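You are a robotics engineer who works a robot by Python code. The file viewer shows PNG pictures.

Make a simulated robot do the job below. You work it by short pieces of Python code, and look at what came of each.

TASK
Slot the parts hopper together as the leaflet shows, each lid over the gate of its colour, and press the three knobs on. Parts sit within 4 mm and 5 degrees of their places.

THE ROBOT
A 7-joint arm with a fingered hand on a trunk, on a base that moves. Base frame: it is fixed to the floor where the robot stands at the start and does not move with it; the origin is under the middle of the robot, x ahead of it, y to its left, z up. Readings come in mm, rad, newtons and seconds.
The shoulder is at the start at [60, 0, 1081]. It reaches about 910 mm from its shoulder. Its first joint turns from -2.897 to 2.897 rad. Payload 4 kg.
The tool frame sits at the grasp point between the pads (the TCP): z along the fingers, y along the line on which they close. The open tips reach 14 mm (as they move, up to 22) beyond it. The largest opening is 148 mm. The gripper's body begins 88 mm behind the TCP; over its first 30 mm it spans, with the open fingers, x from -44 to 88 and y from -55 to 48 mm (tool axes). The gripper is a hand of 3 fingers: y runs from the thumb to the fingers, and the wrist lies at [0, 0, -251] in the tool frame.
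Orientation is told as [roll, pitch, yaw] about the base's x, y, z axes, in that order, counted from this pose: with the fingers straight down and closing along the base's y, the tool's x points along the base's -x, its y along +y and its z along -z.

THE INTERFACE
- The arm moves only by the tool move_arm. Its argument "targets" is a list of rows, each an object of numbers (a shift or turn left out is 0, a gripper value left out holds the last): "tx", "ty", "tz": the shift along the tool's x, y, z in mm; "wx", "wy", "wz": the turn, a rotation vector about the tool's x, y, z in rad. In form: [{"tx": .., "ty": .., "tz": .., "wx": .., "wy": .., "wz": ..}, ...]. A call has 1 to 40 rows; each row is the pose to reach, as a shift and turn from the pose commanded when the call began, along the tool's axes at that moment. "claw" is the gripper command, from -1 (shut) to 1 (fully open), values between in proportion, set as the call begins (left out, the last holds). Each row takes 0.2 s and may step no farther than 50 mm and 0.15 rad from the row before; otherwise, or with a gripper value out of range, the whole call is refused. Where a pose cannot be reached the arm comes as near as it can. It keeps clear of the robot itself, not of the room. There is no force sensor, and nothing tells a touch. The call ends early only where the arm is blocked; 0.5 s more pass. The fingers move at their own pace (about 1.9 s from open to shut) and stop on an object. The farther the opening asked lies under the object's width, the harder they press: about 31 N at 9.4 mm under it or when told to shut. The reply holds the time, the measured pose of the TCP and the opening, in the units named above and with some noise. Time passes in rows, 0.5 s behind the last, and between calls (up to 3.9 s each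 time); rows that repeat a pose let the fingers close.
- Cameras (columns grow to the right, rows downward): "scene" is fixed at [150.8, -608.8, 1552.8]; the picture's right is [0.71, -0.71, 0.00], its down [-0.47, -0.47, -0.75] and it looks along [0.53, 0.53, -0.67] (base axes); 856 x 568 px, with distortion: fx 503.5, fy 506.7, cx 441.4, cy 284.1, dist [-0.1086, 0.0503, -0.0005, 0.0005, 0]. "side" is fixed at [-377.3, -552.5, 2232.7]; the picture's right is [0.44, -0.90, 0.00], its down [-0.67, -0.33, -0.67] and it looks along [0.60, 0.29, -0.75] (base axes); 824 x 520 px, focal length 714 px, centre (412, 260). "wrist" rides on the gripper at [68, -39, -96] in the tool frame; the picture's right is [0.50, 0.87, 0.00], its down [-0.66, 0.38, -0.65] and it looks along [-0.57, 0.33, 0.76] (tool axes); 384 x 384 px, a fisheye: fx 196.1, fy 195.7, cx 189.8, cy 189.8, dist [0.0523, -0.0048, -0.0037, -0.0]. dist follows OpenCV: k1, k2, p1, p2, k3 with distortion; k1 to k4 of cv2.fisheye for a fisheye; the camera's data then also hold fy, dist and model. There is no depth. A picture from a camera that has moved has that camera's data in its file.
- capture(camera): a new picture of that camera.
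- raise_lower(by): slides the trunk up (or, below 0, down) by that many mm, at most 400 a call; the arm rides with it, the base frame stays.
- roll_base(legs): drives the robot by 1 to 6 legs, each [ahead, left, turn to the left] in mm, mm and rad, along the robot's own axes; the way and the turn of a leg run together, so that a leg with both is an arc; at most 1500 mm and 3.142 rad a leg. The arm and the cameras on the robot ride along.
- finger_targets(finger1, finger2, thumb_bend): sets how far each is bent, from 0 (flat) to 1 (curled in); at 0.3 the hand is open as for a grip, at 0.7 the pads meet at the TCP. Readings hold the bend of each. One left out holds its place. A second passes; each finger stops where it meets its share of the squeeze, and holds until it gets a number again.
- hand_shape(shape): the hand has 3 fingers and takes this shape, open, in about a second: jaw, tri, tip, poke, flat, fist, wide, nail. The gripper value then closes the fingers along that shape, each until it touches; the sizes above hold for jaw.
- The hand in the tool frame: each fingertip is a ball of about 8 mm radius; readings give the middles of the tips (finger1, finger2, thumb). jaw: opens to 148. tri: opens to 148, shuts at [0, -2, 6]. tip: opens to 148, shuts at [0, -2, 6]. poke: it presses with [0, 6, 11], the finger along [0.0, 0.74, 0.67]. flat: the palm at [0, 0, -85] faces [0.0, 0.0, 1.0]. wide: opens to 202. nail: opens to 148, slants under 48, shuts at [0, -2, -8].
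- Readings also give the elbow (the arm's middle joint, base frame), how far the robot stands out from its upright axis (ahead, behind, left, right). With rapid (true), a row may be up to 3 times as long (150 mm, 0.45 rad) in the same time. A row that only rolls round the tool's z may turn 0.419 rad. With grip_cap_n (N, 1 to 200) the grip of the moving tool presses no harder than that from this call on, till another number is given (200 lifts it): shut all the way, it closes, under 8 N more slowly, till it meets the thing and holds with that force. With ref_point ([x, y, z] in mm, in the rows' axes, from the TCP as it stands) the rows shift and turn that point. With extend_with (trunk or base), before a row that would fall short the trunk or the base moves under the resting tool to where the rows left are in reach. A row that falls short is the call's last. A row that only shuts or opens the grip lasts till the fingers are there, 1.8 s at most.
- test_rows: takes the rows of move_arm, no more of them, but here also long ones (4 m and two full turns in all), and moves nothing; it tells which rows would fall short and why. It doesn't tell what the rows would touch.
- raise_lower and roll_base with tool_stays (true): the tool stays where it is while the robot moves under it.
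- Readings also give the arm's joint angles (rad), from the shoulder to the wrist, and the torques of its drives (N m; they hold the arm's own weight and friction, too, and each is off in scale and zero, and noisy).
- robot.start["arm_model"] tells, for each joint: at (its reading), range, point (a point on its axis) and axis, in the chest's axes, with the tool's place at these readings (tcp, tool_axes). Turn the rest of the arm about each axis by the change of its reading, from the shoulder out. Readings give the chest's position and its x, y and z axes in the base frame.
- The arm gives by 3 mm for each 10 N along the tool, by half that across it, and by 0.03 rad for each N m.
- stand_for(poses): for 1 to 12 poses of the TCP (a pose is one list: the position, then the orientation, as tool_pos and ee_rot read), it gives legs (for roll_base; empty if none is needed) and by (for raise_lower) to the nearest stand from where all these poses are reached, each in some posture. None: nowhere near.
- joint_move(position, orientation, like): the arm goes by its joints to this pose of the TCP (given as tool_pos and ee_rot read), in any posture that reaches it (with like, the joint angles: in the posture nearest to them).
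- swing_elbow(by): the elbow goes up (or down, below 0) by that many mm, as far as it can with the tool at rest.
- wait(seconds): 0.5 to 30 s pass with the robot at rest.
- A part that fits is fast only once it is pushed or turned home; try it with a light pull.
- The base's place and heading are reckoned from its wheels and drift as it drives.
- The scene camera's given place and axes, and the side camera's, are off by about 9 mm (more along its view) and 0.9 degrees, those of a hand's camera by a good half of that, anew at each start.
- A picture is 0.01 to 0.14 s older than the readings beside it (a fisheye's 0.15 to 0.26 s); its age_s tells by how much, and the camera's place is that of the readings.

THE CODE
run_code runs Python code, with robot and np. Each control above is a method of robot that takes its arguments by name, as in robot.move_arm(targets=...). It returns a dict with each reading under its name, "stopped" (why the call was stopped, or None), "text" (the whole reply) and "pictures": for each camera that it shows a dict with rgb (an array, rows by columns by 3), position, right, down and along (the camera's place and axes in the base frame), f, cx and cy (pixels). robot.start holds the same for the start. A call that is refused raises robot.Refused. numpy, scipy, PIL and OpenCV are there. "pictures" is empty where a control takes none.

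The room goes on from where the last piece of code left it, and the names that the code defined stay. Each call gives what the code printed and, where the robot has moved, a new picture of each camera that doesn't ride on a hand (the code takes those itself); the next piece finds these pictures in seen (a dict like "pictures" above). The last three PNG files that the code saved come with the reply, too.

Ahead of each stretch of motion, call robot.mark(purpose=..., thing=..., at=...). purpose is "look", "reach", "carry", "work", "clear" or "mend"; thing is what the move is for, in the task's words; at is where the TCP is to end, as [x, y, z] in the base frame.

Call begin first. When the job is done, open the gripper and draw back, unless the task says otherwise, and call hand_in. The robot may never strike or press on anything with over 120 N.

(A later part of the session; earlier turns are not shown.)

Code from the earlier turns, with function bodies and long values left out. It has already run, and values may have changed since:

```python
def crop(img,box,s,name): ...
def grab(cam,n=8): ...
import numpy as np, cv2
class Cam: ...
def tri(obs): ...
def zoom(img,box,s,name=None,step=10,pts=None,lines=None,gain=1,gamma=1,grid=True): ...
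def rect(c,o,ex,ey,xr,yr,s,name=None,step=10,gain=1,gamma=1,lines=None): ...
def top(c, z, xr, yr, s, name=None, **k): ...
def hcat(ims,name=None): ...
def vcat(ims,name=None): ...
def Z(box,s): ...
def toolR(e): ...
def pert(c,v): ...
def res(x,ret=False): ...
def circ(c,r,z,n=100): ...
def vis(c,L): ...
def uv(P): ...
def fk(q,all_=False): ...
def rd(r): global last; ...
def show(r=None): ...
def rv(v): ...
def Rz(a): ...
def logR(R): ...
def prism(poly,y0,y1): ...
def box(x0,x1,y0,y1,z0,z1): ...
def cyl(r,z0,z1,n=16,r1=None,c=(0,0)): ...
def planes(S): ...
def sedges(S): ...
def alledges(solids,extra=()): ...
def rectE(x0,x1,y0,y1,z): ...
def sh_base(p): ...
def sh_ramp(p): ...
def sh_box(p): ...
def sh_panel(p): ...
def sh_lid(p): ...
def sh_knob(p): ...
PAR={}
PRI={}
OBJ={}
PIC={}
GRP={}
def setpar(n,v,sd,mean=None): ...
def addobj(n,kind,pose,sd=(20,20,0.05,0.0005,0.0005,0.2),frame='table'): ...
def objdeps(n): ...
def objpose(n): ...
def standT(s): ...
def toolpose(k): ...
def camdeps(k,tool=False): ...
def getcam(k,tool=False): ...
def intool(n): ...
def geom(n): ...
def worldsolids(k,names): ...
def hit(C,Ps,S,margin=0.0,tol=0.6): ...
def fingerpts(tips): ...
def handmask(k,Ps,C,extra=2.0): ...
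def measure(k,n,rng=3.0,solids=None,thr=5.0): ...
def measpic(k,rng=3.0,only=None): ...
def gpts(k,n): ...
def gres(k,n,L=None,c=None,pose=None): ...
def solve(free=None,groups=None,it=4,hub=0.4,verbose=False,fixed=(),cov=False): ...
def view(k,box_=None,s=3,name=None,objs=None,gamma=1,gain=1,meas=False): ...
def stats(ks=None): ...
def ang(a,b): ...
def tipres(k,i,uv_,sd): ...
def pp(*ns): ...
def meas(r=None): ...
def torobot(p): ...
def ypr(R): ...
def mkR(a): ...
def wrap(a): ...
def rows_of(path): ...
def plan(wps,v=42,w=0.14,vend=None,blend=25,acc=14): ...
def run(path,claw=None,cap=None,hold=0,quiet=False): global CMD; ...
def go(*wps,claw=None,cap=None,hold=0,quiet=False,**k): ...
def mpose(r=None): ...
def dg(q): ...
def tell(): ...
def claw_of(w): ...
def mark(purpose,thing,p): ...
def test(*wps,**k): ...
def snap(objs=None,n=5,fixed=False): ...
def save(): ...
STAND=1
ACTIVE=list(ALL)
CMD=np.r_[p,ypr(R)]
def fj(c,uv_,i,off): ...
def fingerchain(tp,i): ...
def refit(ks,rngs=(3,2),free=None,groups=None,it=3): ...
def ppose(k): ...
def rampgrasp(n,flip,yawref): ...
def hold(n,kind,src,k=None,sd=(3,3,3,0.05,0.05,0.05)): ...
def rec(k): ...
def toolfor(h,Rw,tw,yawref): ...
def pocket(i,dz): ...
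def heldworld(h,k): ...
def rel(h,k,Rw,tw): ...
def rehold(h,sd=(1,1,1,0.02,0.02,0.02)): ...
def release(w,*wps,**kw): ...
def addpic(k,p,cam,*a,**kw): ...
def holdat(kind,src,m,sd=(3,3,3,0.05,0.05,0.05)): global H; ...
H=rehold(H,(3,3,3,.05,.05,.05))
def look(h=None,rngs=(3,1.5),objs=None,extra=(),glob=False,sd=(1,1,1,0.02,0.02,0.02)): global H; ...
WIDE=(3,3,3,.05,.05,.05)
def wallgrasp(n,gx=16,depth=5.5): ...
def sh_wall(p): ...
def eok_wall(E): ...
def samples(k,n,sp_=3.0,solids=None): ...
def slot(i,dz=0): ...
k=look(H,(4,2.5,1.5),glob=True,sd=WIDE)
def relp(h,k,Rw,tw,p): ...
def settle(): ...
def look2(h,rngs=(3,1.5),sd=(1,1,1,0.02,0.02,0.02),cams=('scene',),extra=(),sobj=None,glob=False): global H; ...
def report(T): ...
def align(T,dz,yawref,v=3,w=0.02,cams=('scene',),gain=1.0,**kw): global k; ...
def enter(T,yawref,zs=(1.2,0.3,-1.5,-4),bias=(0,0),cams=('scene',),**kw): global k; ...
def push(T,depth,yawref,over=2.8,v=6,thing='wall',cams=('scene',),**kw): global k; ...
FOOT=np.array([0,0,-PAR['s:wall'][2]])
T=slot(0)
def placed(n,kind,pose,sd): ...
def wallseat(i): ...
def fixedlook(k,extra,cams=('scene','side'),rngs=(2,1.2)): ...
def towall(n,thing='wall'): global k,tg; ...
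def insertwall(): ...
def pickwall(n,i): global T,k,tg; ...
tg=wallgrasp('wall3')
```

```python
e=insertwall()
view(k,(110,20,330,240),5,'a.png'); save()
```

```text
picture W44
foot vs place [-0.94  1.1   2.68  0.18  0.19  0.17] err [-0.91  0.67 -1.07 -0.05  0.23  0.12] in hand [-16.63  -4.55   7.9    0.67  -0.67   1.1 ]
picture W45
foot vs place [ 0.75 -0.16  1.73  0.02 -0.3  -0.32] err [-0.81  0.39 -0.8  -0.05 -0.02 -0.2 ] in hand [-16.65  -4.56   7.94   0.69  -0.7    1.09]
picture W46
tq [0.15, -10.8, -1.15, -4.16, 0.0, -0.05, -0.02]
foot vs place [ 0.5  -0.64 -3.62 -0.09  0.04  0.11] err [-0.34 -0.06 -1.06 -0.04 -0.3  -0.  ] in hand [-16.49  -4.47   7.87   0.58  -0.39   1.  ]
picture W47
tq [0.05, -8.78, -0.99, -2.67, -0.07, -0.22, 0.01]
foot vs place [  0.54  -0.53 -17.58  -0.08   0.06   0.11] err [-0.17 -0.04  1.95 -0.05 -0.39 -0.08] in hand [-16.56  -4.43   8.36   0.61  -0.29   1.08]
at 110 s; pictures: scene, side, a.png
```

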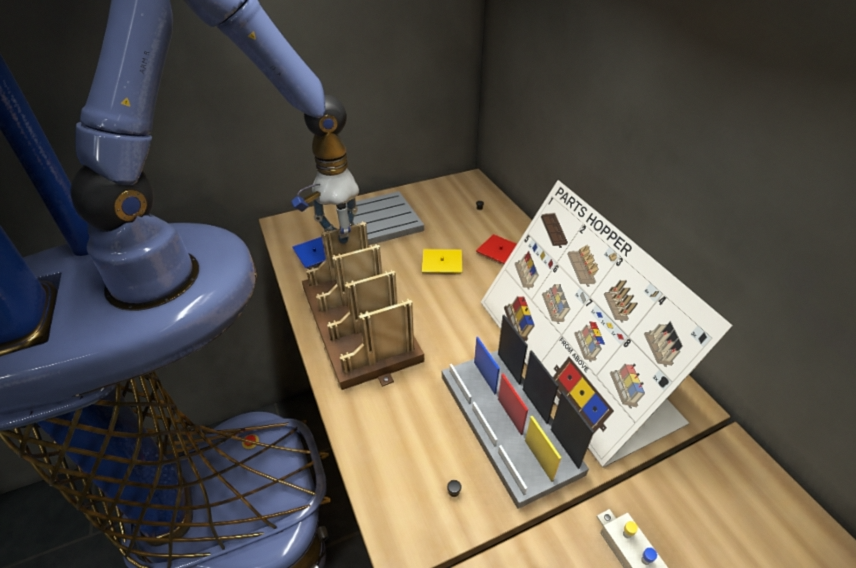

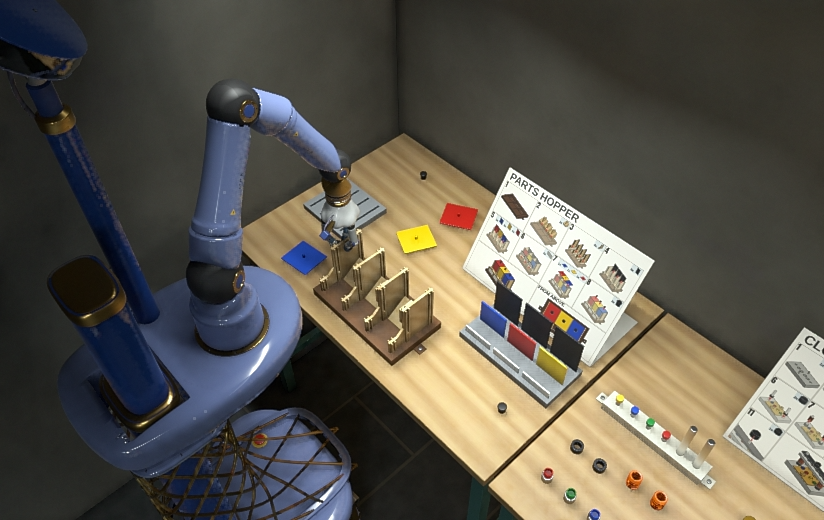

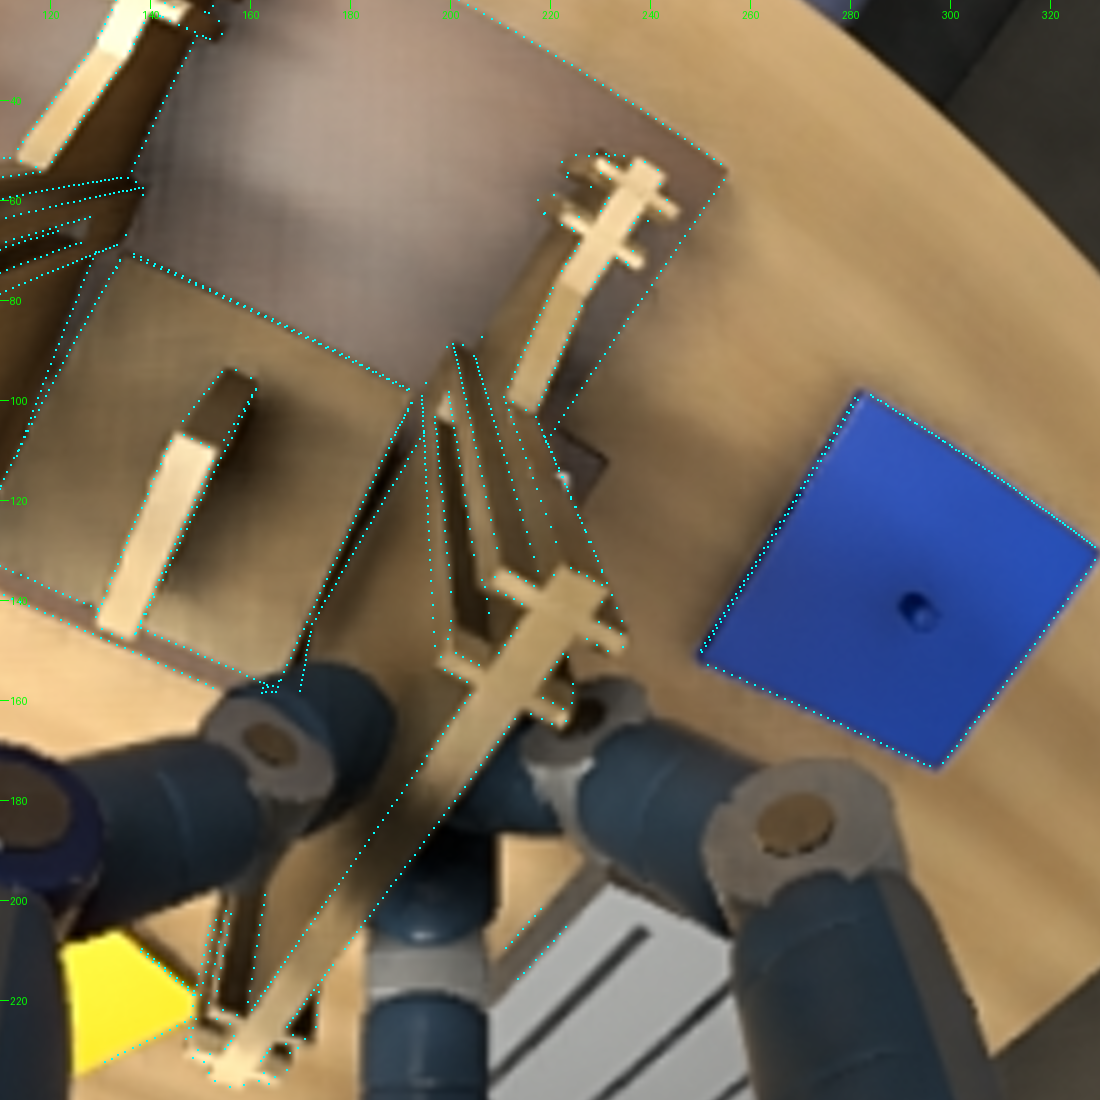

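```python
wallseat(3)
mark('clear','wall',CMD+[0,0,50,0,0,0])
release(24,CMD+[0,0,30,0,0,0],np.r_[550,335,1010,0,0,-0.25],blend=15,hold=0)
def drive(ahead,left,turn=0):
    """after the drive the commanded pose rides with the base"""
    global CMD,STAND
    b0=np.array(last['robot x, y, heading']); m0=mpose(); e0=CMD-m0
    r=rd(robot.roll_base(legs=[[ahead,left,turn]])); print('stopped',r['stopped'],'base',b0,r['robot x, y, heading'],'t',r['clock'])
    old=STAND; STAND+=1; setpar('st%d'%STAND,PAR['st%d'%old].copy(),[15,15,.02,.3,.0005,.0005])
    m=mpose(); CMD=m+e0*[1,1,1,1,1,1]
def restand(k):
    """shift the tracked command along with the new estimate of the stand"""
    global CMD
    m0=mpose(); gs=lambda:[g for g in GRP if g[0]==k]
    for rng in (7,4,2):
        measpic(k,rng); solve(['st%d'%STAND,'p:'+k],gs(),it=4,hub=1.5 if rng>4 else 0.5)
    CMD=CMD+(mpose()-m0); pp('st%d'%STAND,'p:'+k)
mark('reach','back panel',np.array([523,42,1010]))
drive(-27,-293)
for i,y in enumerate((90,0,-90)):
    for n,x,z,kind in (('back%d'%i,50,125,'back'),('gate'+'BRY'[i],0,90,'gate'),('lip%d'%i,-50,42,'lip')):
        PRI['o:'+n]=(np.array([x,y,z,0,0,0.]),np.array([.7,.7,2,.005,.01,.005]))
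        if kind=='back': PAR['o:'+n][:]=PRI['o:'+n][0]
for g in [g for g in GRP if g[1].startswith('back')]: del GRP[g]
setpar('s:back',[4,78.3,121],[.3,.7,.001]); setpar('s:gate',[4,78.3,86],[.3,.7,.001]); setpar('s:lip',[4,78.3,38],[.3,.7,.001])
settle(); k=snap(); restand(k); fixedlook(k,['A3']); pp('o:A3'); stats([k])
view(k,None,3,'a.png')
```

```text
t 112.6 pose [ 548.46  335.1  1009.4     0.13   -0.21  -14.02] err [-1.54  0.1  -0.6   0.13 -0.21  0.3 ] w 24.3
   tips [[16.7, 10.1, 5.7], [-17.3, 9.6, 5.8], [-0.3, -19.7, 6.0]] q [-0.642, 0.298, -0.557, 2.11, 0.223, 0.785, -1.389] tq [0.54, -9.0, -1.03, -4.8, 0.01, -0.01, -0.04] cz 1150.9
stopped None base [209.3  223.1   -0.37] [80.1, -38.2, -0.36] t 115.0
picture W48
st2 [ 2.85 -0.33 -0.64  0.05 -0.07  0.  ]
p:W48 [ 0.01 -0.    0.45 -0.28  0.   -0.  ]
o:A3 [  0.28 128.78 146.07  -0.07  -0.05   0.02]
W48 base:176/190/0.67 rackW:21/21/0.38 rackP:101/102/0.43 back0:30/30/1.32 gateB:5/5/0.54 lip0:15/15/0.54 back1:19/20/0.72 gateR:20/20/0.51 lip1:30/30/0.45 back2:50/50/0.26 gateY:44/44/0.21 lip2:26/26/0.28 lidB:20/20/0.61 lidY:23/23/0.47 lidR:32/32/0.42 k3:34/34/0.57 R0:34/43/0.67 R1:6/6/1.15 A0:170/208/0.79 A1:150/159/0.71 A2:175/175/0.44 A3:220/220/0.43
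at 116 s; pictures: scene, side, a.png
```

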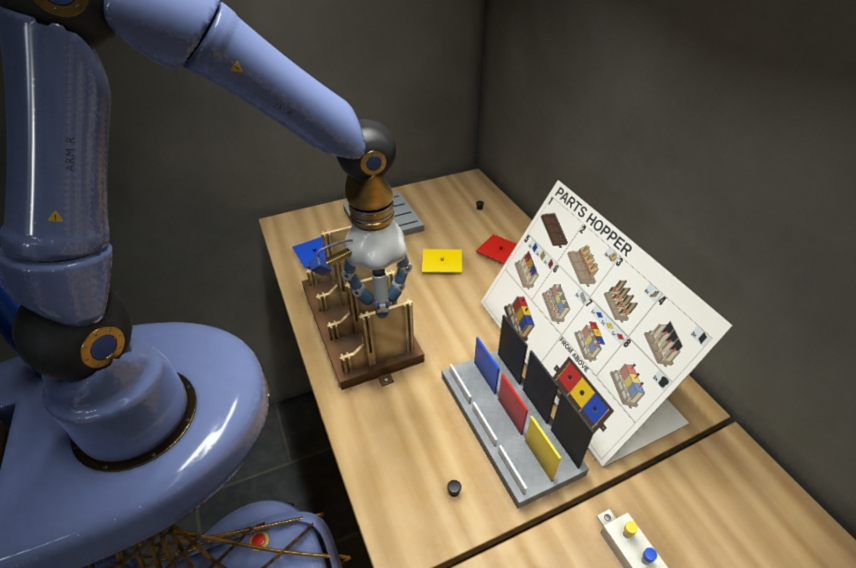

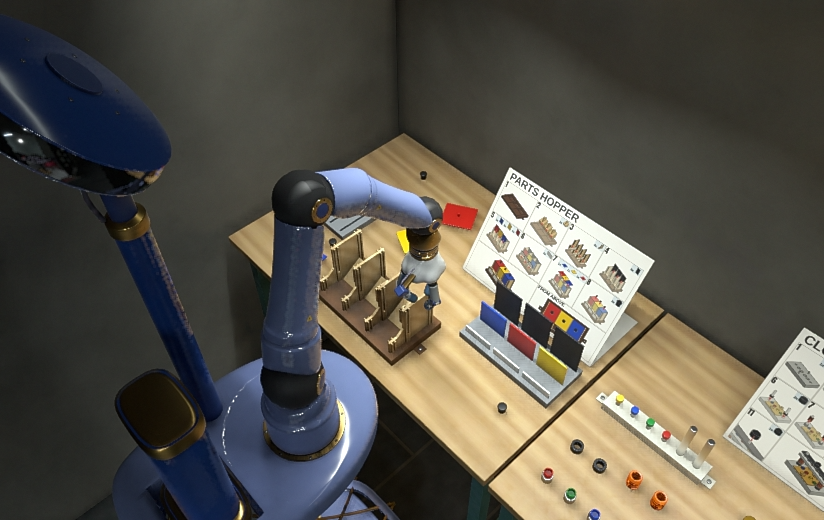

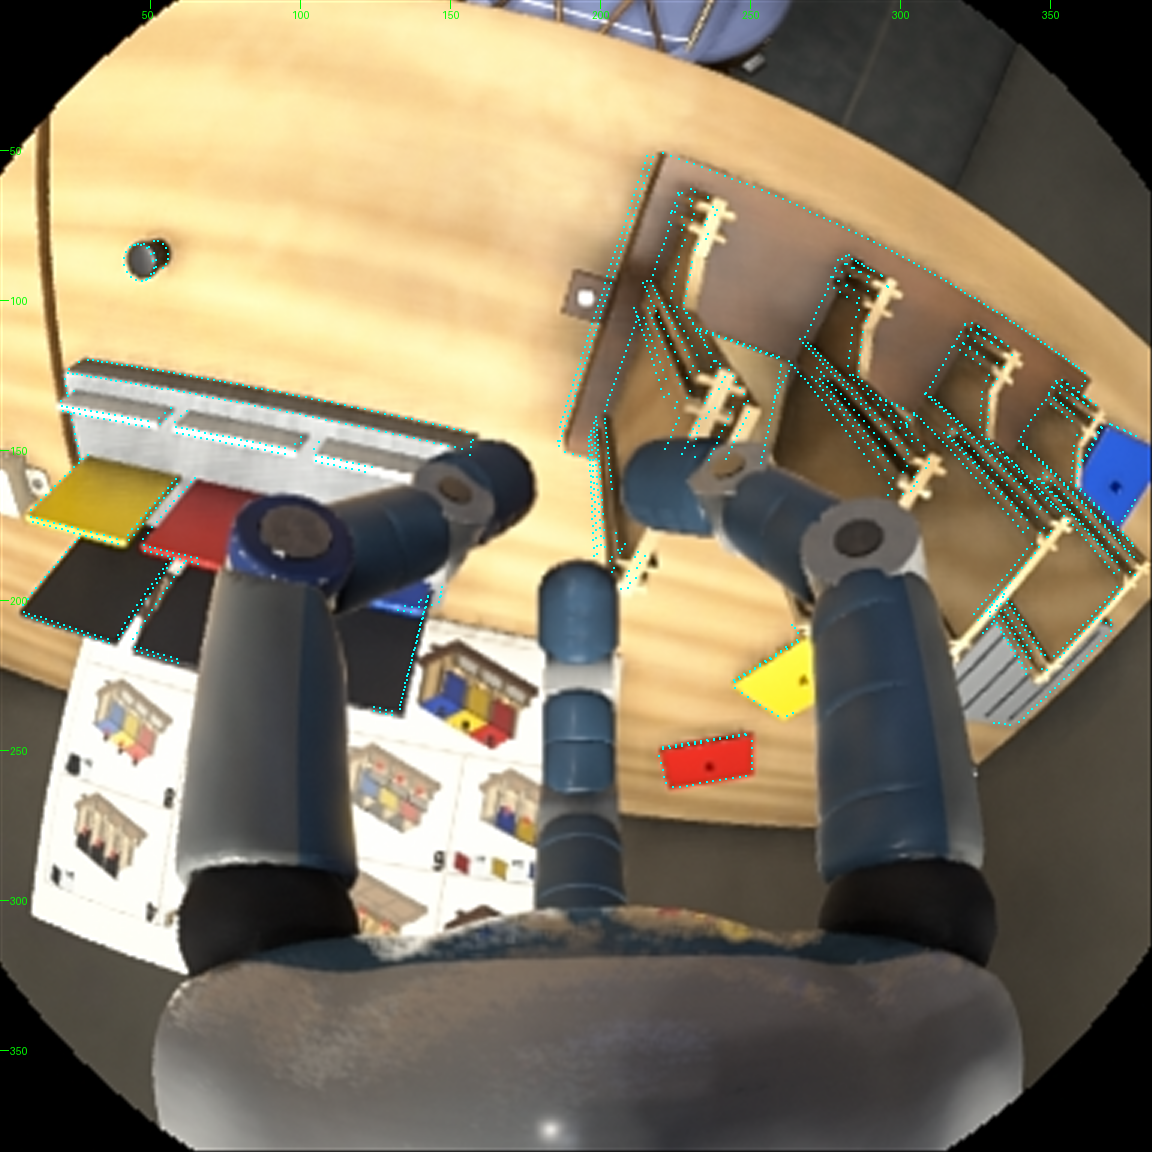

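```python
def restand(k,simple=None):
    global CMD
    m0=mpose(); gs=lambda:[g for g in GRP if g[0]==k]
    for g in gs(): del GRP[g]
    PAR['p:'+k][:]=0
    simple=simple or [n for n in PIC[k]['objs'] if OBJ[n]['kind'] in('base','rackP','rackW','lid','gate')]
    for rng in (7,5,4,3,2):
        measpic(k,rng,only=simple); solve(['st%d'%STAND],gs(),it=5,hub=3 if rng>4 else 0.7)
    for rng in (2,1.5):
        measpic(k,rng); solve(['st%d'%STAND,'p:'+k],gs(),it=3)
    CMD=CMD+(mpose()-m0); pp('st%d'%STAND,'p:'+k)
restand(k); stats([k])
for kk in ('S48','D48'):
    for g in [g for g in GRP if g[0]==kk]: del GRP[g]
refit([k],(1.5,),['o:A3','o:back0','o:back1','o:back2'],[g for g in GRP if g[1] in('A3','back0','back1','back2')]); pp('o:A3','o:back0','o:back1','o:back2')
view(k,None,3,'a.png')
```

```text
st2 [ 3.03 -5.05 -0.29 -0.13 -0.   -0.01]
p:W48 [ 0.01 -0.02 -1.16 -0.03 -0.02 -0.  ]
W48 base:180/186/0.18 rackW:21/21/0.27 rackP:103/104/0.13 back0:32/32/0.18 gateB:8/8/0.24 lip0:13/13/0.50 back1:19/20/0.47 gateR:21/21/0.25 lip1:30/30/0.39 back2:50/50/0.49 gateY:44/44/0.30 lip2:26/26/0.39 lidB:19/19/0.23 lidY:22/22/0.17 lidR:32/32/0.25 k3:34/34/0.23 R0:36/38/0.20 R1:4/4/0.29 A0:207/215/0.20 A1:156/157/0.19 A2:177/179/0.20 A3:205/205/0.26
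o:A3 [  0.31 128.53 146.1    0.07  -0.04   0.02]
o:back0 [ 49.99  89.92 124.95  -0.01   0.01   0.  ]
o:back1 [ 50.    -0.04 125.35   0.    -0.01  -0.  ]
o:back2 [ 50.13 -89.85 124.84   0.02  -0.09   0.01]
at 116 s; pictures: a.png
```

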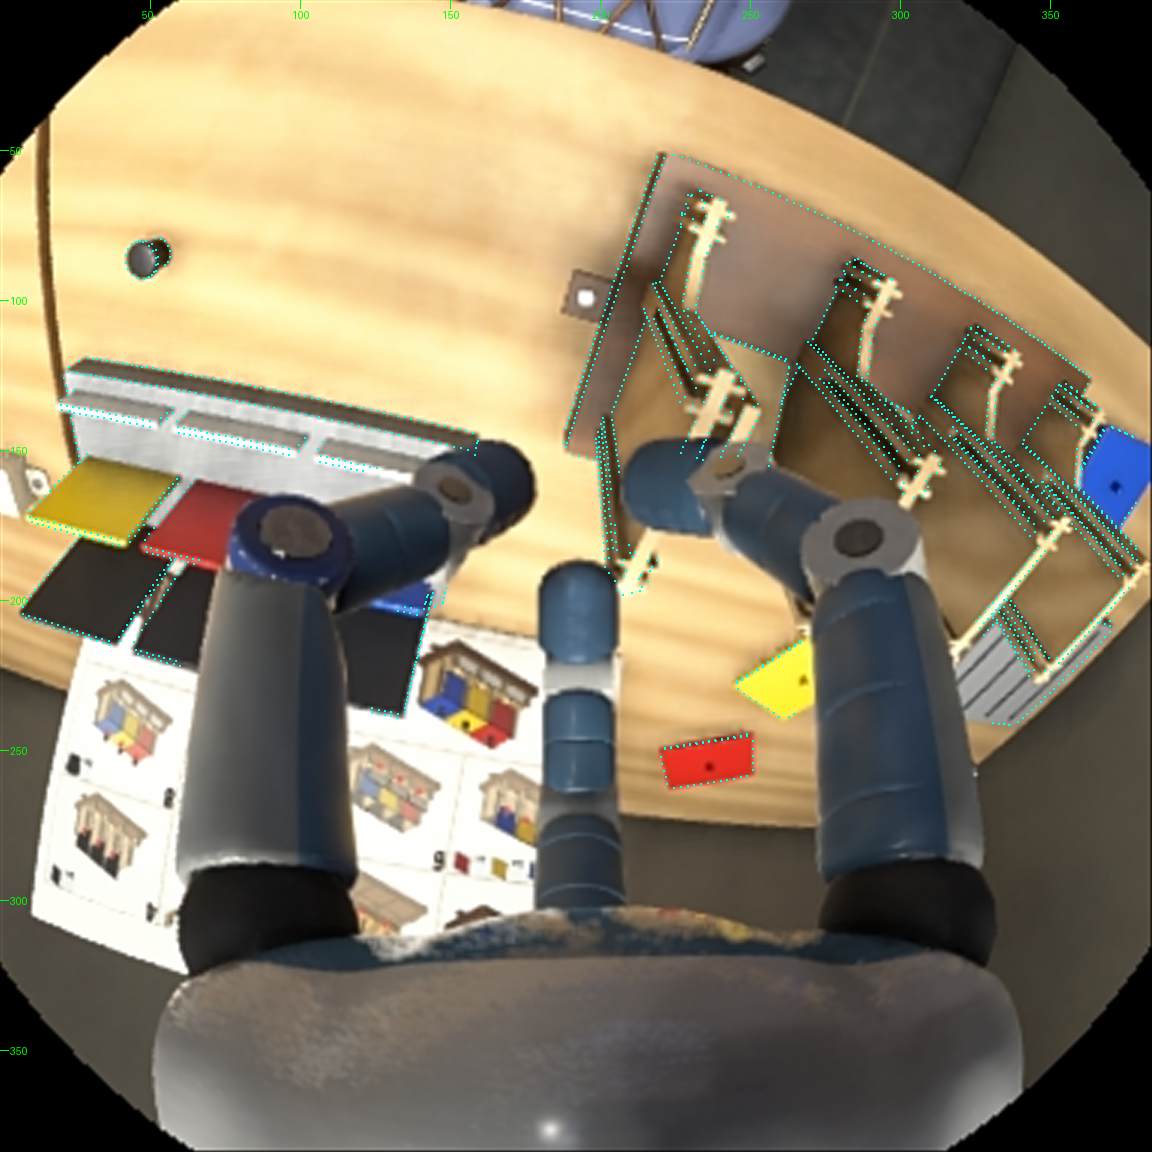

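```python
def panelgrasp(n,depth=5.0,tilt=0.0):
    R,t=objpose(n); yaw=ypr(R)[2]-np.pi/2; Rh=mkR([0,-tilt,yaw])
    g=t+[0,0,-depth-6]-Rh@[0,-3.4,-6]; return np.r_[g,0,-tilt,yaw]
tg=panelgrasp('back0'); print(dg(tg))
mark('reach','back panel',tg)
go(tg+[-5,0,60,0,0,0],tg+[0,0,27,0,0,0],blend=22,vend=5,hold=2,claw=claw_of(25))
PAN=[n for n in ACTIVE if OBJ[n]['kind'] in('back','gate','lip')]
k=look(extra=PAN,glob=True); stats([k]); pp('he','st2','p:'+k,'s:back','s:gate','s:lip','o:rackP','s:rackP',*['o:'+n for n in PAN])
tg=panelgrasp('back0'); print('target',dg(tg),'at',dg(ppose(k)),'err',dg(ppose(k)-CMD))
view(k,None,3,'a.png',gamma=0.7)
```

```text
[730.63 -36.17 915.48   0.    -0.   -90.12]
t 118.6 pose [729.92 -34.44 941.2    0.11  -0.06 -89.77] err [-0.71  1.73 -1.28  0.11 -0.06  0.35] w 26.8
   tips [[18.9, 9.6, 6.4], [-17.6, 11.3, 5.8], [-0.4, -20.9, 6.4]] q [-0.325, 1.005, -0.674, 1.22, 0.627, 1.119, -0.396] tq [-0.38, -18.57, -3.87, -4.6, 0.02, -0.08, -0.05] cz 1150.8
picture W49
W49 rackP:121/121/0.23 back0:78/88/0.22 gateB:70/70/0.21 lip0:50/50/0.22 back1:58/58/0.16 gateR:9/9/0.84 lip1:32/32/0.14 back2:27/27/0.07 k3:34/34/0.17
he [-0.31 -2.42 -1.73  0.32  0.29  0.04]
st2 [ 3.27 -5.73 -0.28 -0.13 -0.   -0.  ]
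p:W49 [ 0.28 -0.48 -0.06 -0.01  0.01  0.  ]
s:back [  3.95  77.94 121.  ]
s:gate [ 3.84 77.99 86.  ]
s:lip [ 4.75 78.17 38.  ]
o:rackP [ 677.25 -126.09    0.      0.01   -0.01   -0.1 ]
s:rackP [128.04 274.32  21.33]
o:back0 [ 50.52  90.13 125.64  -0.01   0.31  -0.09]
o:gateB [-0.27 90.08 90.94 -0.04 -0.27  0.11]
o:lip0 [-50.22  90.53  41.54  -0.29  -0.67   0.01]
o:back1 [ 49.95  -0.09 124.63  -0.04  -0.13  -0.04]
o:gateR [-0.18 -0.09 91.02  0.07 -0.3   0.04]
o:lip1 [-50.19   0.35  41.5   -0.24  -0.55   0.16]
o:back2 [ 49.88 -89.69 124.76   0.05   0.18   0.13]
o:gateY [  0.23 -90.09  90.85  -0.11   0.16   0.03]
o:lip2 [-50.   -89.94  41.37  -0.09  -0.32   0.13]
target [731.2  -36.15 916.23   0.    -0.   -90.19] at [730.65 -35.66 941.2    0.15   0.04 -89.78] err [ 0.02  0.51 -1.29  0.15  0.04  0.34]
at 119 s; pictures: scene, side, a.png
```

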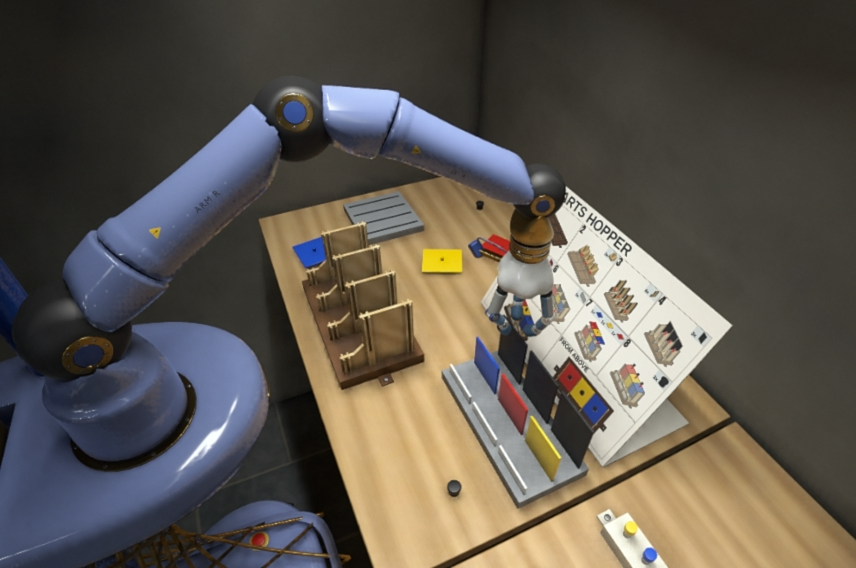

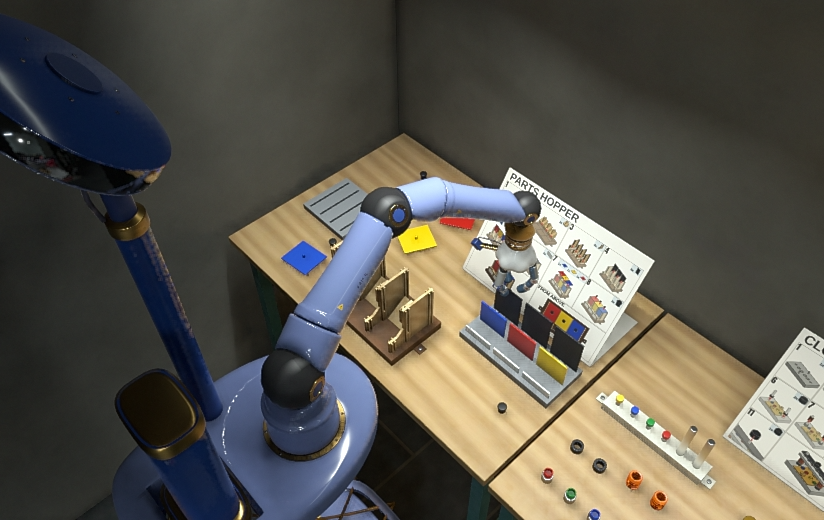

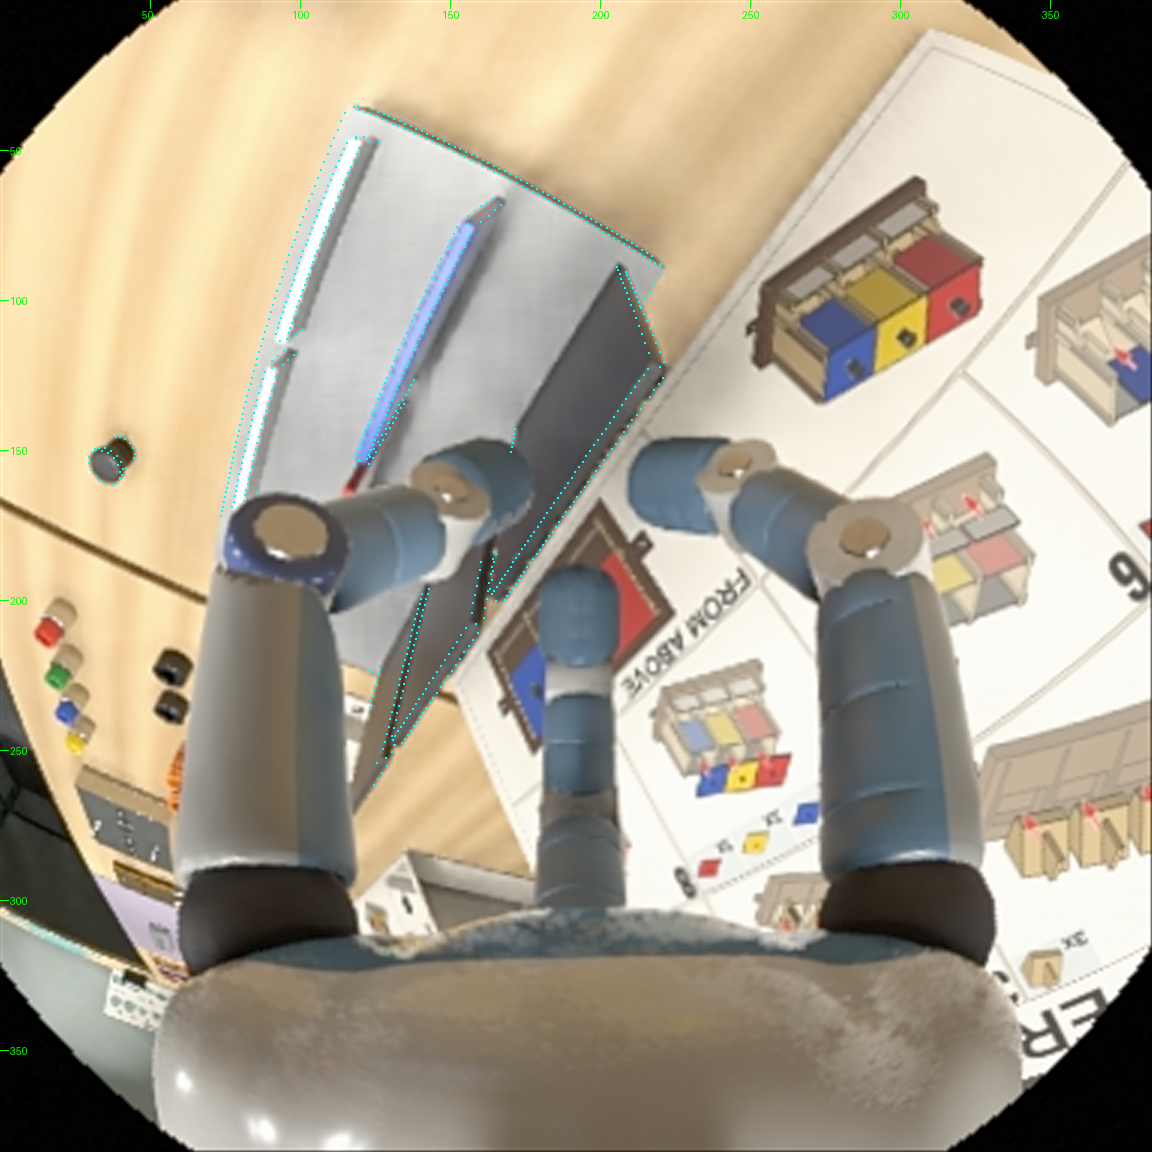

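```python
def groove(i,kind):
    """panel origin (its top) when its foot is at the grooves' mouth"""
    s=PAR['s:wall']; x,z={'lip':(s[11],-s[4]),'gate':(s[12],0),'back':(s[13],0)}[kind]
    R0,t0=objpose('A%d'%i); R1,t1=objpose('A%d'%(i+1)); a=R0@[x,s[1]/2,z]+t0; b=R1@[x,-s[1]/2,z]+t1
    Rb,_=objpose('base'); d=Rb.T@(b-a); R=Rb@Rz(np.arctan2(-d[0],d[1]))
    return R,(a+b)/2+R@[0,0,PAR['s:'+kind][2]]
def grip_panel(n,cap=25):
    global FOOT
    err=ppose(k)-CMD
    go(tg-err*0.5+[0,0,15,0,0,0],tg-err*0.5,v=12,blend=6,quiet=True)
    off=mpose()-tg; print('off by reading',dg(off))
    assert abs(off[0])<2.8,'not closing'
    run([CMD.copy()],claw=-1,cap=cap)
    kind=OBJ[n]['kind']; holdat(kind,n,tg); PAR['o:'+H][2]+=1.5; FOOT=np.array([0,0,-PAR['s:'+kind][2]])
def pickpanel(n,i,thing):
    global k,T,tg
    kind=OBJ[n]['kind']; grip_panel(n)
    T=groove(i,kind); tg=toolfor(H,*T,-np.pi/2); mark('carry',thing,tg+[0,0,FOOT[2],0,0,0])
    up=CMD+[0,0,45,0,0,0]; a=np.r_[CMD[0]-5,CMD[1]+45,tg[2]-10,CMD[3:]]; b=np.r_[tg[0]+15,min(tg[1]-20,25),tg[2]+35,tg[3:]]
    wps=[up,a,b,tg+[0,0,32,0,0,0],tg+[0,0,7,0,0,0]] if a[1]<b[1]-30 else [up,np.r_[a[0]-20,a[1],tg[2]+35,a[3:]],tg+[0,0,32,0,0,0],tg+[0,0,7,0,0,0]]
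    p1=plan(wps,blend=[14]+[35]*(len(wps)-3)+[14],vend=5)
    run(np.r_[[CMD+[0,0,5,0,0,0]],p1],hold=2)
    k=look2(H,(5,3,1.5),sd=WIDE,cams=('scene','side'),extra=['A%d'%i,'A%d'%(i+1)]); stats([k,'S'+k[1:],'D'+k[1:]]); T=groove(i,kind); report(T)
pickpanel('back0',2,'back panel'); pp('o:A2','o:A3')
view(k,(110,20,330,240),5,'a.png',gamma=0.7)
hcat([view('S'+k[1:],(330,170,410,290),7,objs=[H],gamma=0.7),view('D'+k[1:],(330,170,410,290),7,objs=[H],gamma=0.7)],'b.png')
```

```text
off by reading [-0.39  0.98 -0.75  0.11 -0.06  0.5 ]
t 121.1 pose [730.72 -35.2  915.48   0.11  -0.   -89.81] err [-0.47  1.2  -1.39  0.19  0.02  0.55] w 4.2
   tips [[6.3, 3.9, 4.8], [-6.4, 4.0, 5.6], [-0.6, -10.3, 5.8]] q [-0.325, 1.051, -0.675, 1.222, 0.661, 1.086, -0.414] tq [0.19, -18.26, -3.9, -4.69, 0.02, -0.07, -0.02] cz 1149.9
t 125.0 pose [ 580.15  294.59 1061.46    0.34   -0.46  -89.7 ] err [-1.1  -0.58 -1.72  0.34 -0.17  0.26] w 3.5
   tips [[5.4, 3.6, 5.4], [-4.6, 4.4, 5.3], [-0.9, -10.3, 5.0]] q [-1.117, 0.71, -0.791, 1.407, 0.517, 1.229, 0.267] tq [0.26, -15.69, -3.69, -5.41, -0.01, -0.04, -0.03] cz 1150.2
picture W50
W50 base:185/191/0.23 rackW:89/89/0.17 rackP:20/20/0.13 gateB:23/23/0.17 lip0:13/13/0.34 back1:33/33/0.47 gateR:22/23/0.26 lip1:5/5/0.29 back2:30/30/0.27 gateY:13/13/0.34 lidB:19/19/0.34 lidY:71/71/0.13 lidR:43/43/0.35 k1:30/30/0.20 k2:36/36/0.39 R2:60/60/0.09 R1:32/33/0.17 A0:24/24/0.36 A1:115/117/0.22 A2:159/167/0.27 A3:123/127/0.10 h41:127/136/0.21
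S50 A2:183/185/0.24 A3:162/167/0.22 h41:44/62/0.24
D50 A2:140/141/0.19 A3:133/133/0.17 h41:47/47/0.37
foot vs place [ 0.07  1.77  4.84  0.96 -0.62  0.16] err [-1.39  0.09 -1.88  0.33 -0.12  0.26] in hand [ 0.09 -3.04  6.12  0.67 -0.25 89.6 ]
o:A2 [  0.48  43.11 145.95  -0.05   0.03  -0.04]
o:A3 [  0.65 129.05 145.95  -0.14   0.02   0.24]
at 125 s; pictures: scene, side, a.png, b.png
```

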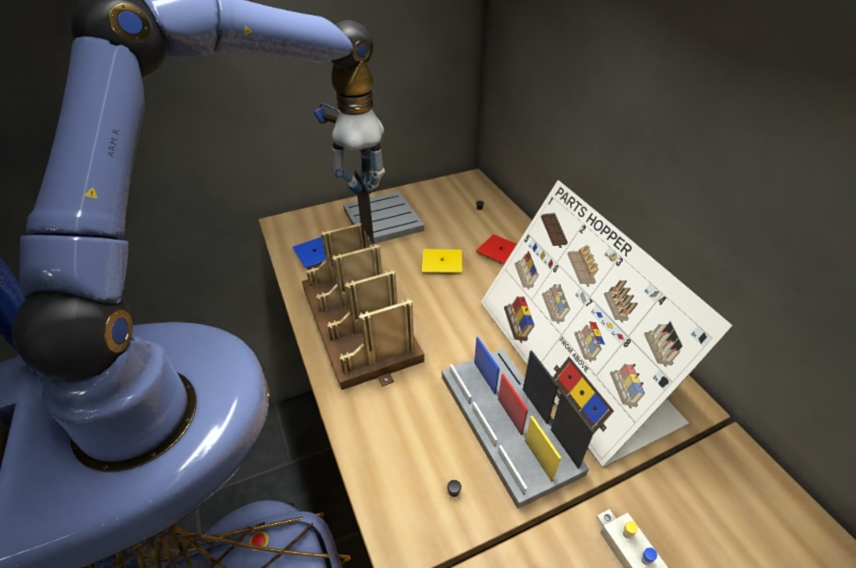

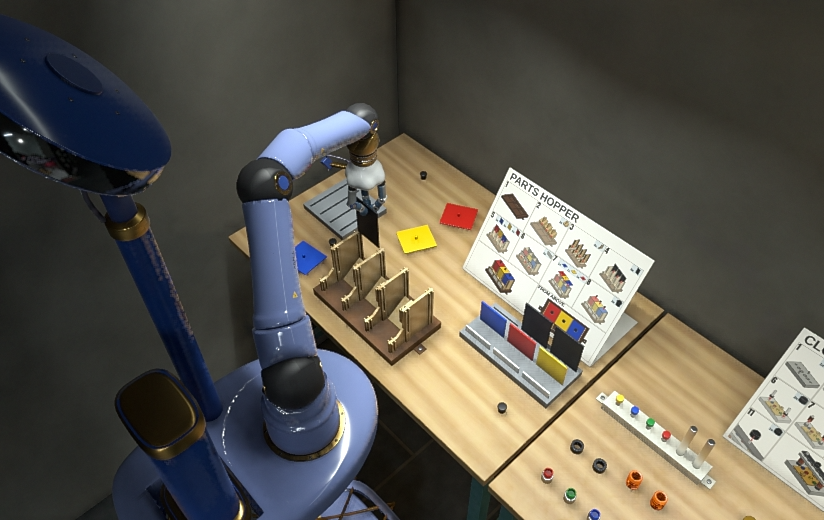

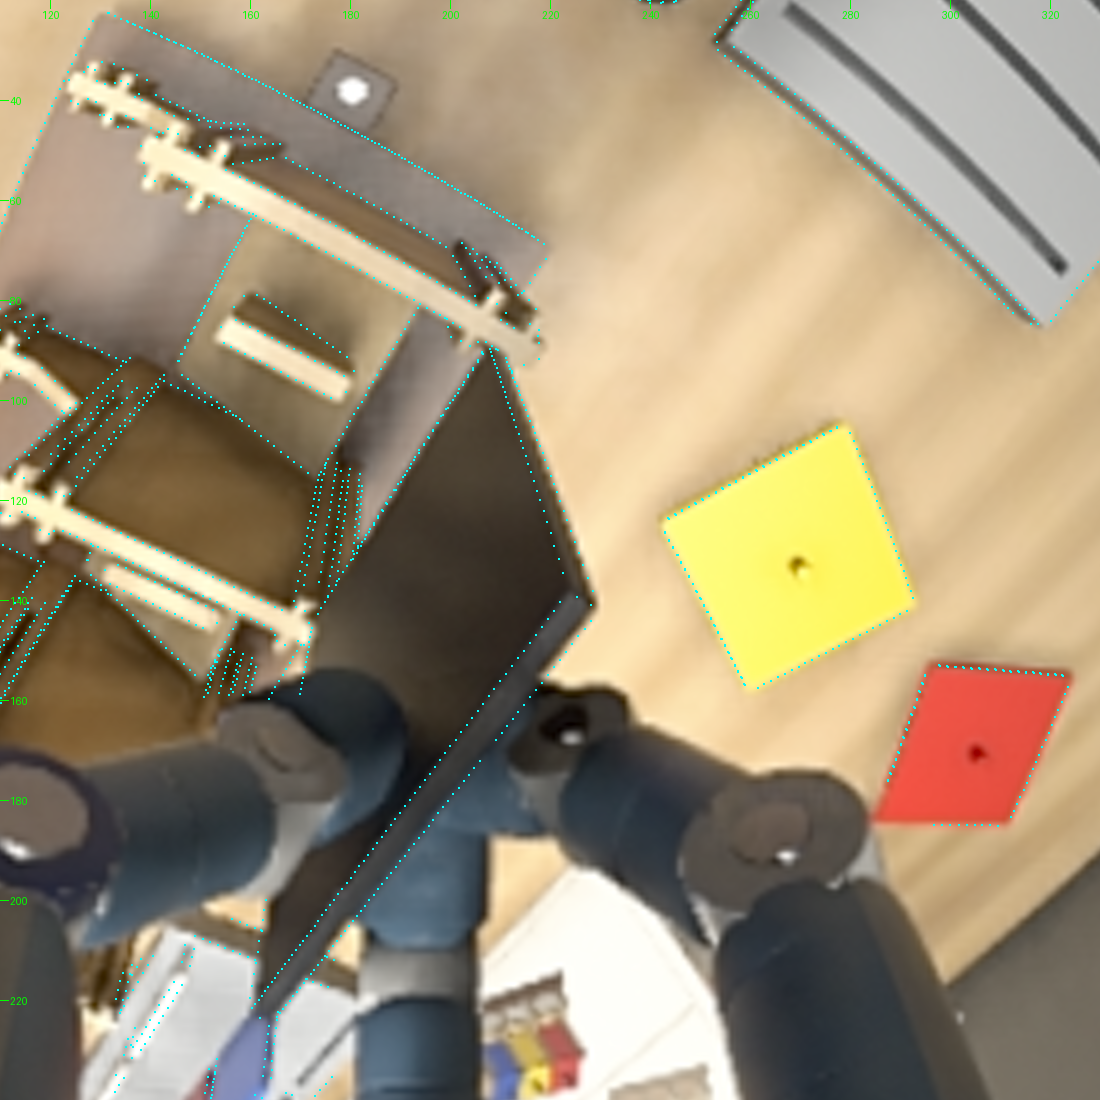

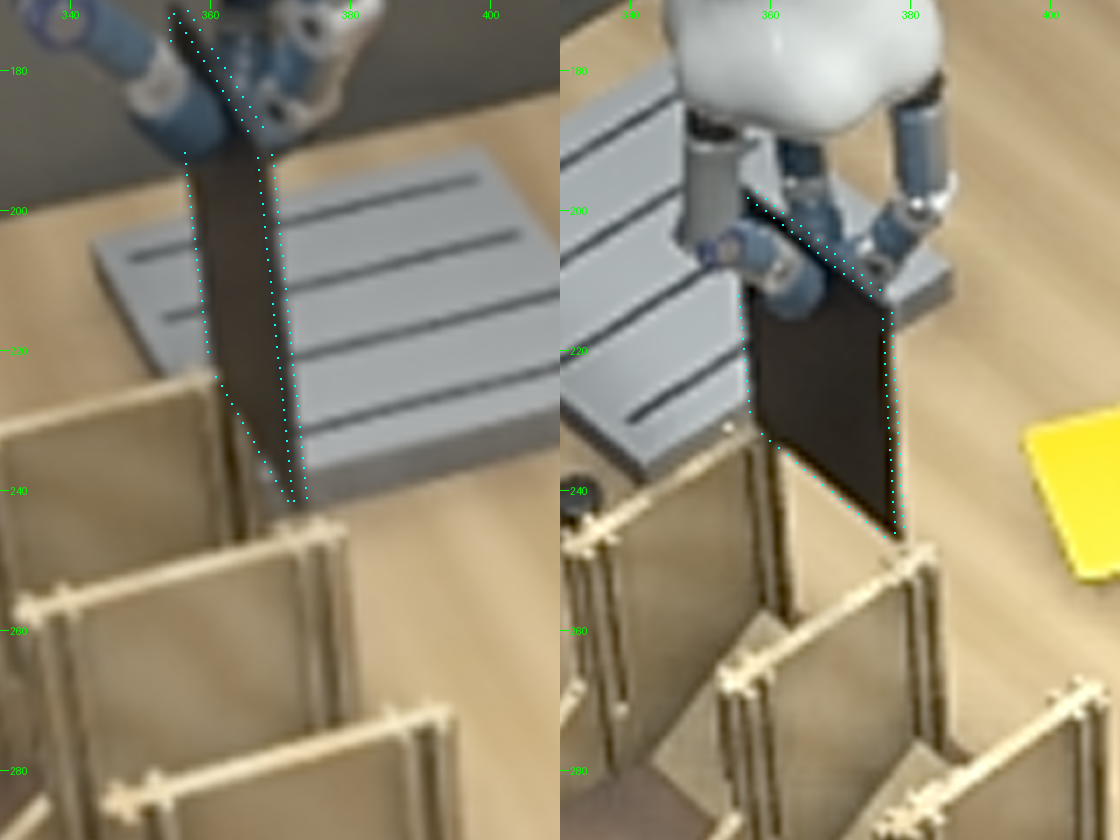

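```python
BOTH=('scene','side'); Y=-np.pi/2
e=align(T,2.2,Y,cams=BOTH)
if abs(e[1])>1.2 or abs(e[0])>1.6: e=align(T,1.6,Y,cams=BOTH)
e=enter(T,Y,zs=(1.3,0.3,-1.5,-4),cams=BOTH)
hcat([view(k,(160,60,240,170),7,gamma=0.7),zoom(PIC[k]['c0'].imgf,(160,60,240,170),7,gamma=0.7)],'a.png')
hcat([view('S'+k[1:],(340,200,400,270),10,objs=[H],gamma=0.7),view('D'+k[1:],(340,200,400,270),10,objs=[H],gamma=0.7)],'b.png')
```

```text
picture W51
foot vs place [-0.51 -0.08  2.73 -0.08 -0.14  0.34] err [-2.21  0.2  -1.25  0.15 -0.27  0.47] in hand [ 0.11 -3.    6.02  0.76 -0.25 89.73]
picture W52
tq [-0.03, -15.59, -3.76, -5.33, -0.03, 0.01, -0.01]
foot vs place [-0.37 -0.12 -3.72  0.05 -0.23 -0.15] err [-3.12  0.08 -0.63  0.07 -0.34  0.29] in hand [ 0.22 -2.92  5.68  0.89 -0.4  89.77]
at 128 s; pictures: scene, side, a.png, b.png
```

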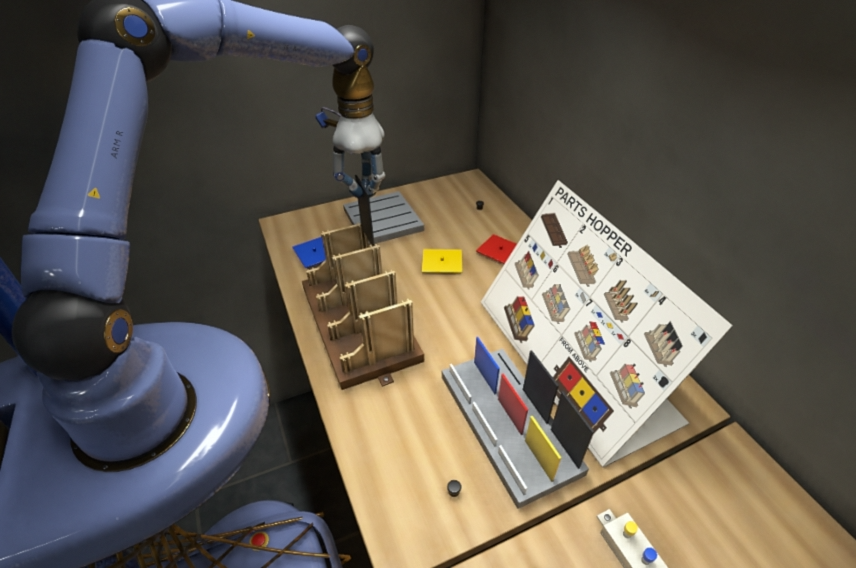

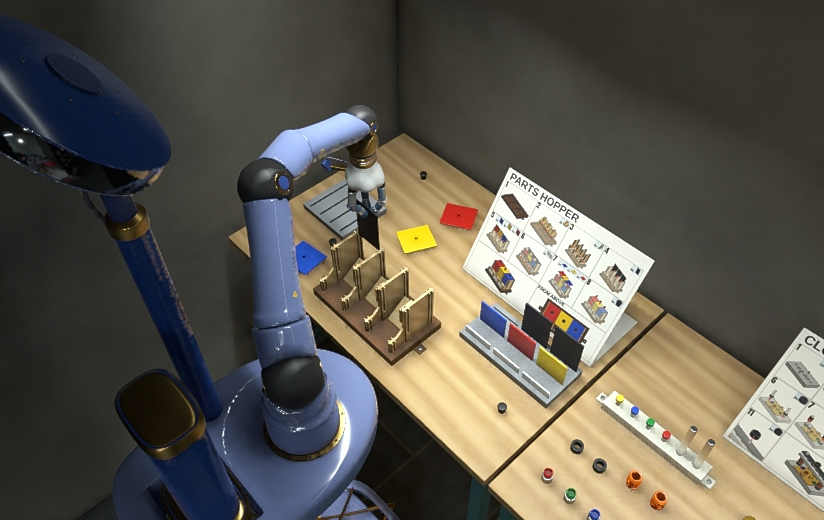

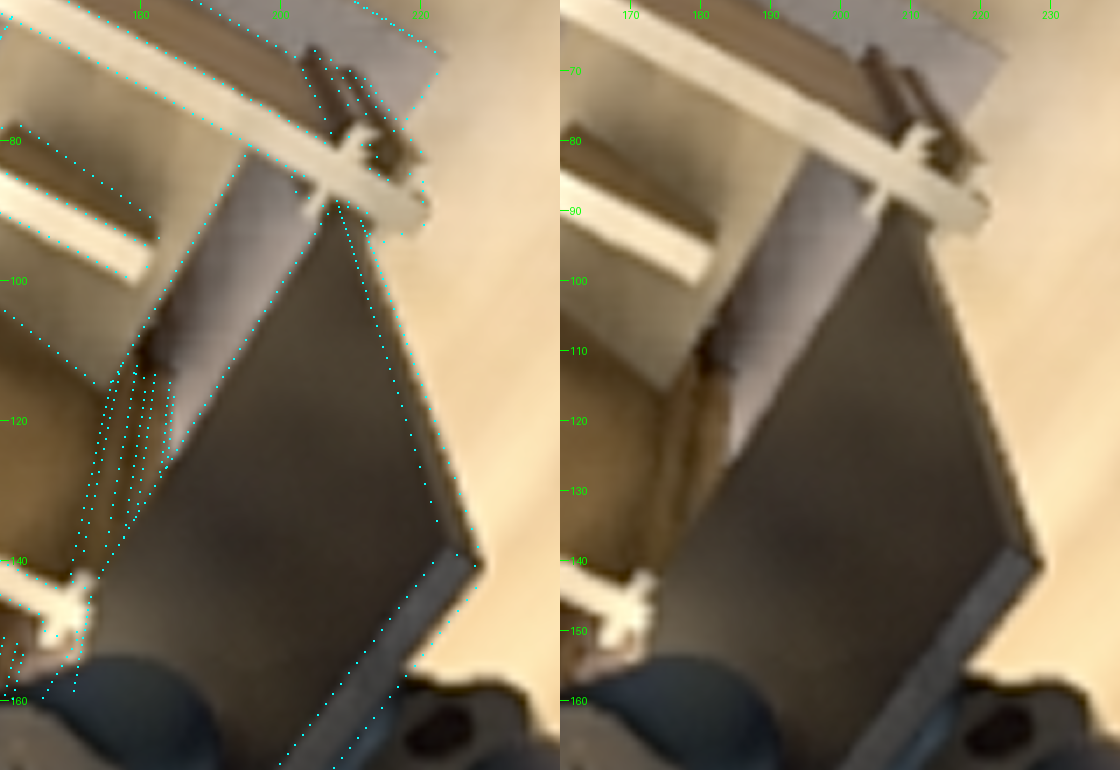

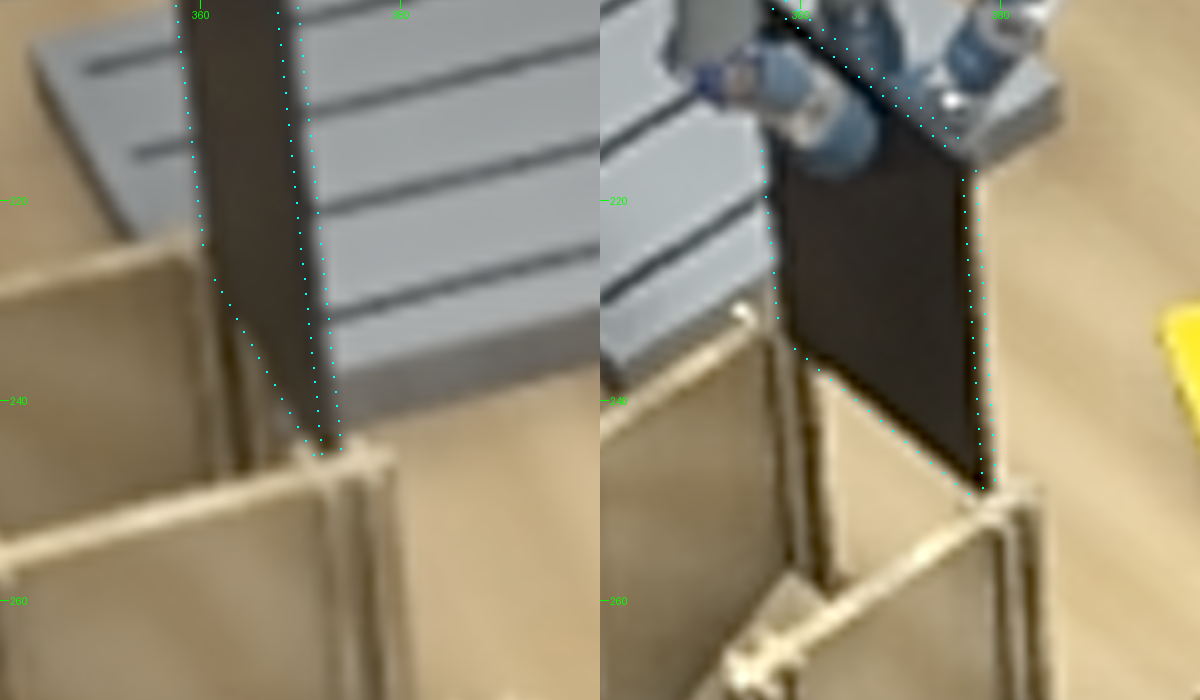

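```python
def slide(T,depth,errmix=None,v=14,vend=6,cams=BOTH,thing='back panel',over=0,rngs=(3,1.5)):
    global k
    R,t=T; err=ppose(k)-CMD
    if errmix is not None: err=errmix(err)
    g=toolfor(H,R,t+[0,0,-depth-over],CMD[5])-err
    mark('work',thing,g); go(g,v=v,vend=vend,hold=2,quiet=True)
    k=look2(H,rngs,cams=cams); print('tq',last['joint torques']); e=report(T); print('top vs place',rel(H,k,R,t)); return e
e=slide(T,50,lambda e:e*[.6,.6,1,.6,.6,.6])
view(k,(110,20,330,240),5,'a.png',gamma=0.7)
```

```text
picture W53
tq [-0.41, -16.37, -3.84, -4.84, -0.02, 0.05, -0.02]
foot vs place [ -0.17  -0.54 -50.24  -0.12  -0.3    0.12] err [-2.47 -0.31 -1.1  -0.1  -0.34  0.51] in hand [ 0.1  -3.07  5.91  0.9  -0.56 89.54]
top vs place [ -0.79  -0.28 -50.24  -0.12  -0.3    0.12]
at 129 s; pictures: scene, side, a.png
```

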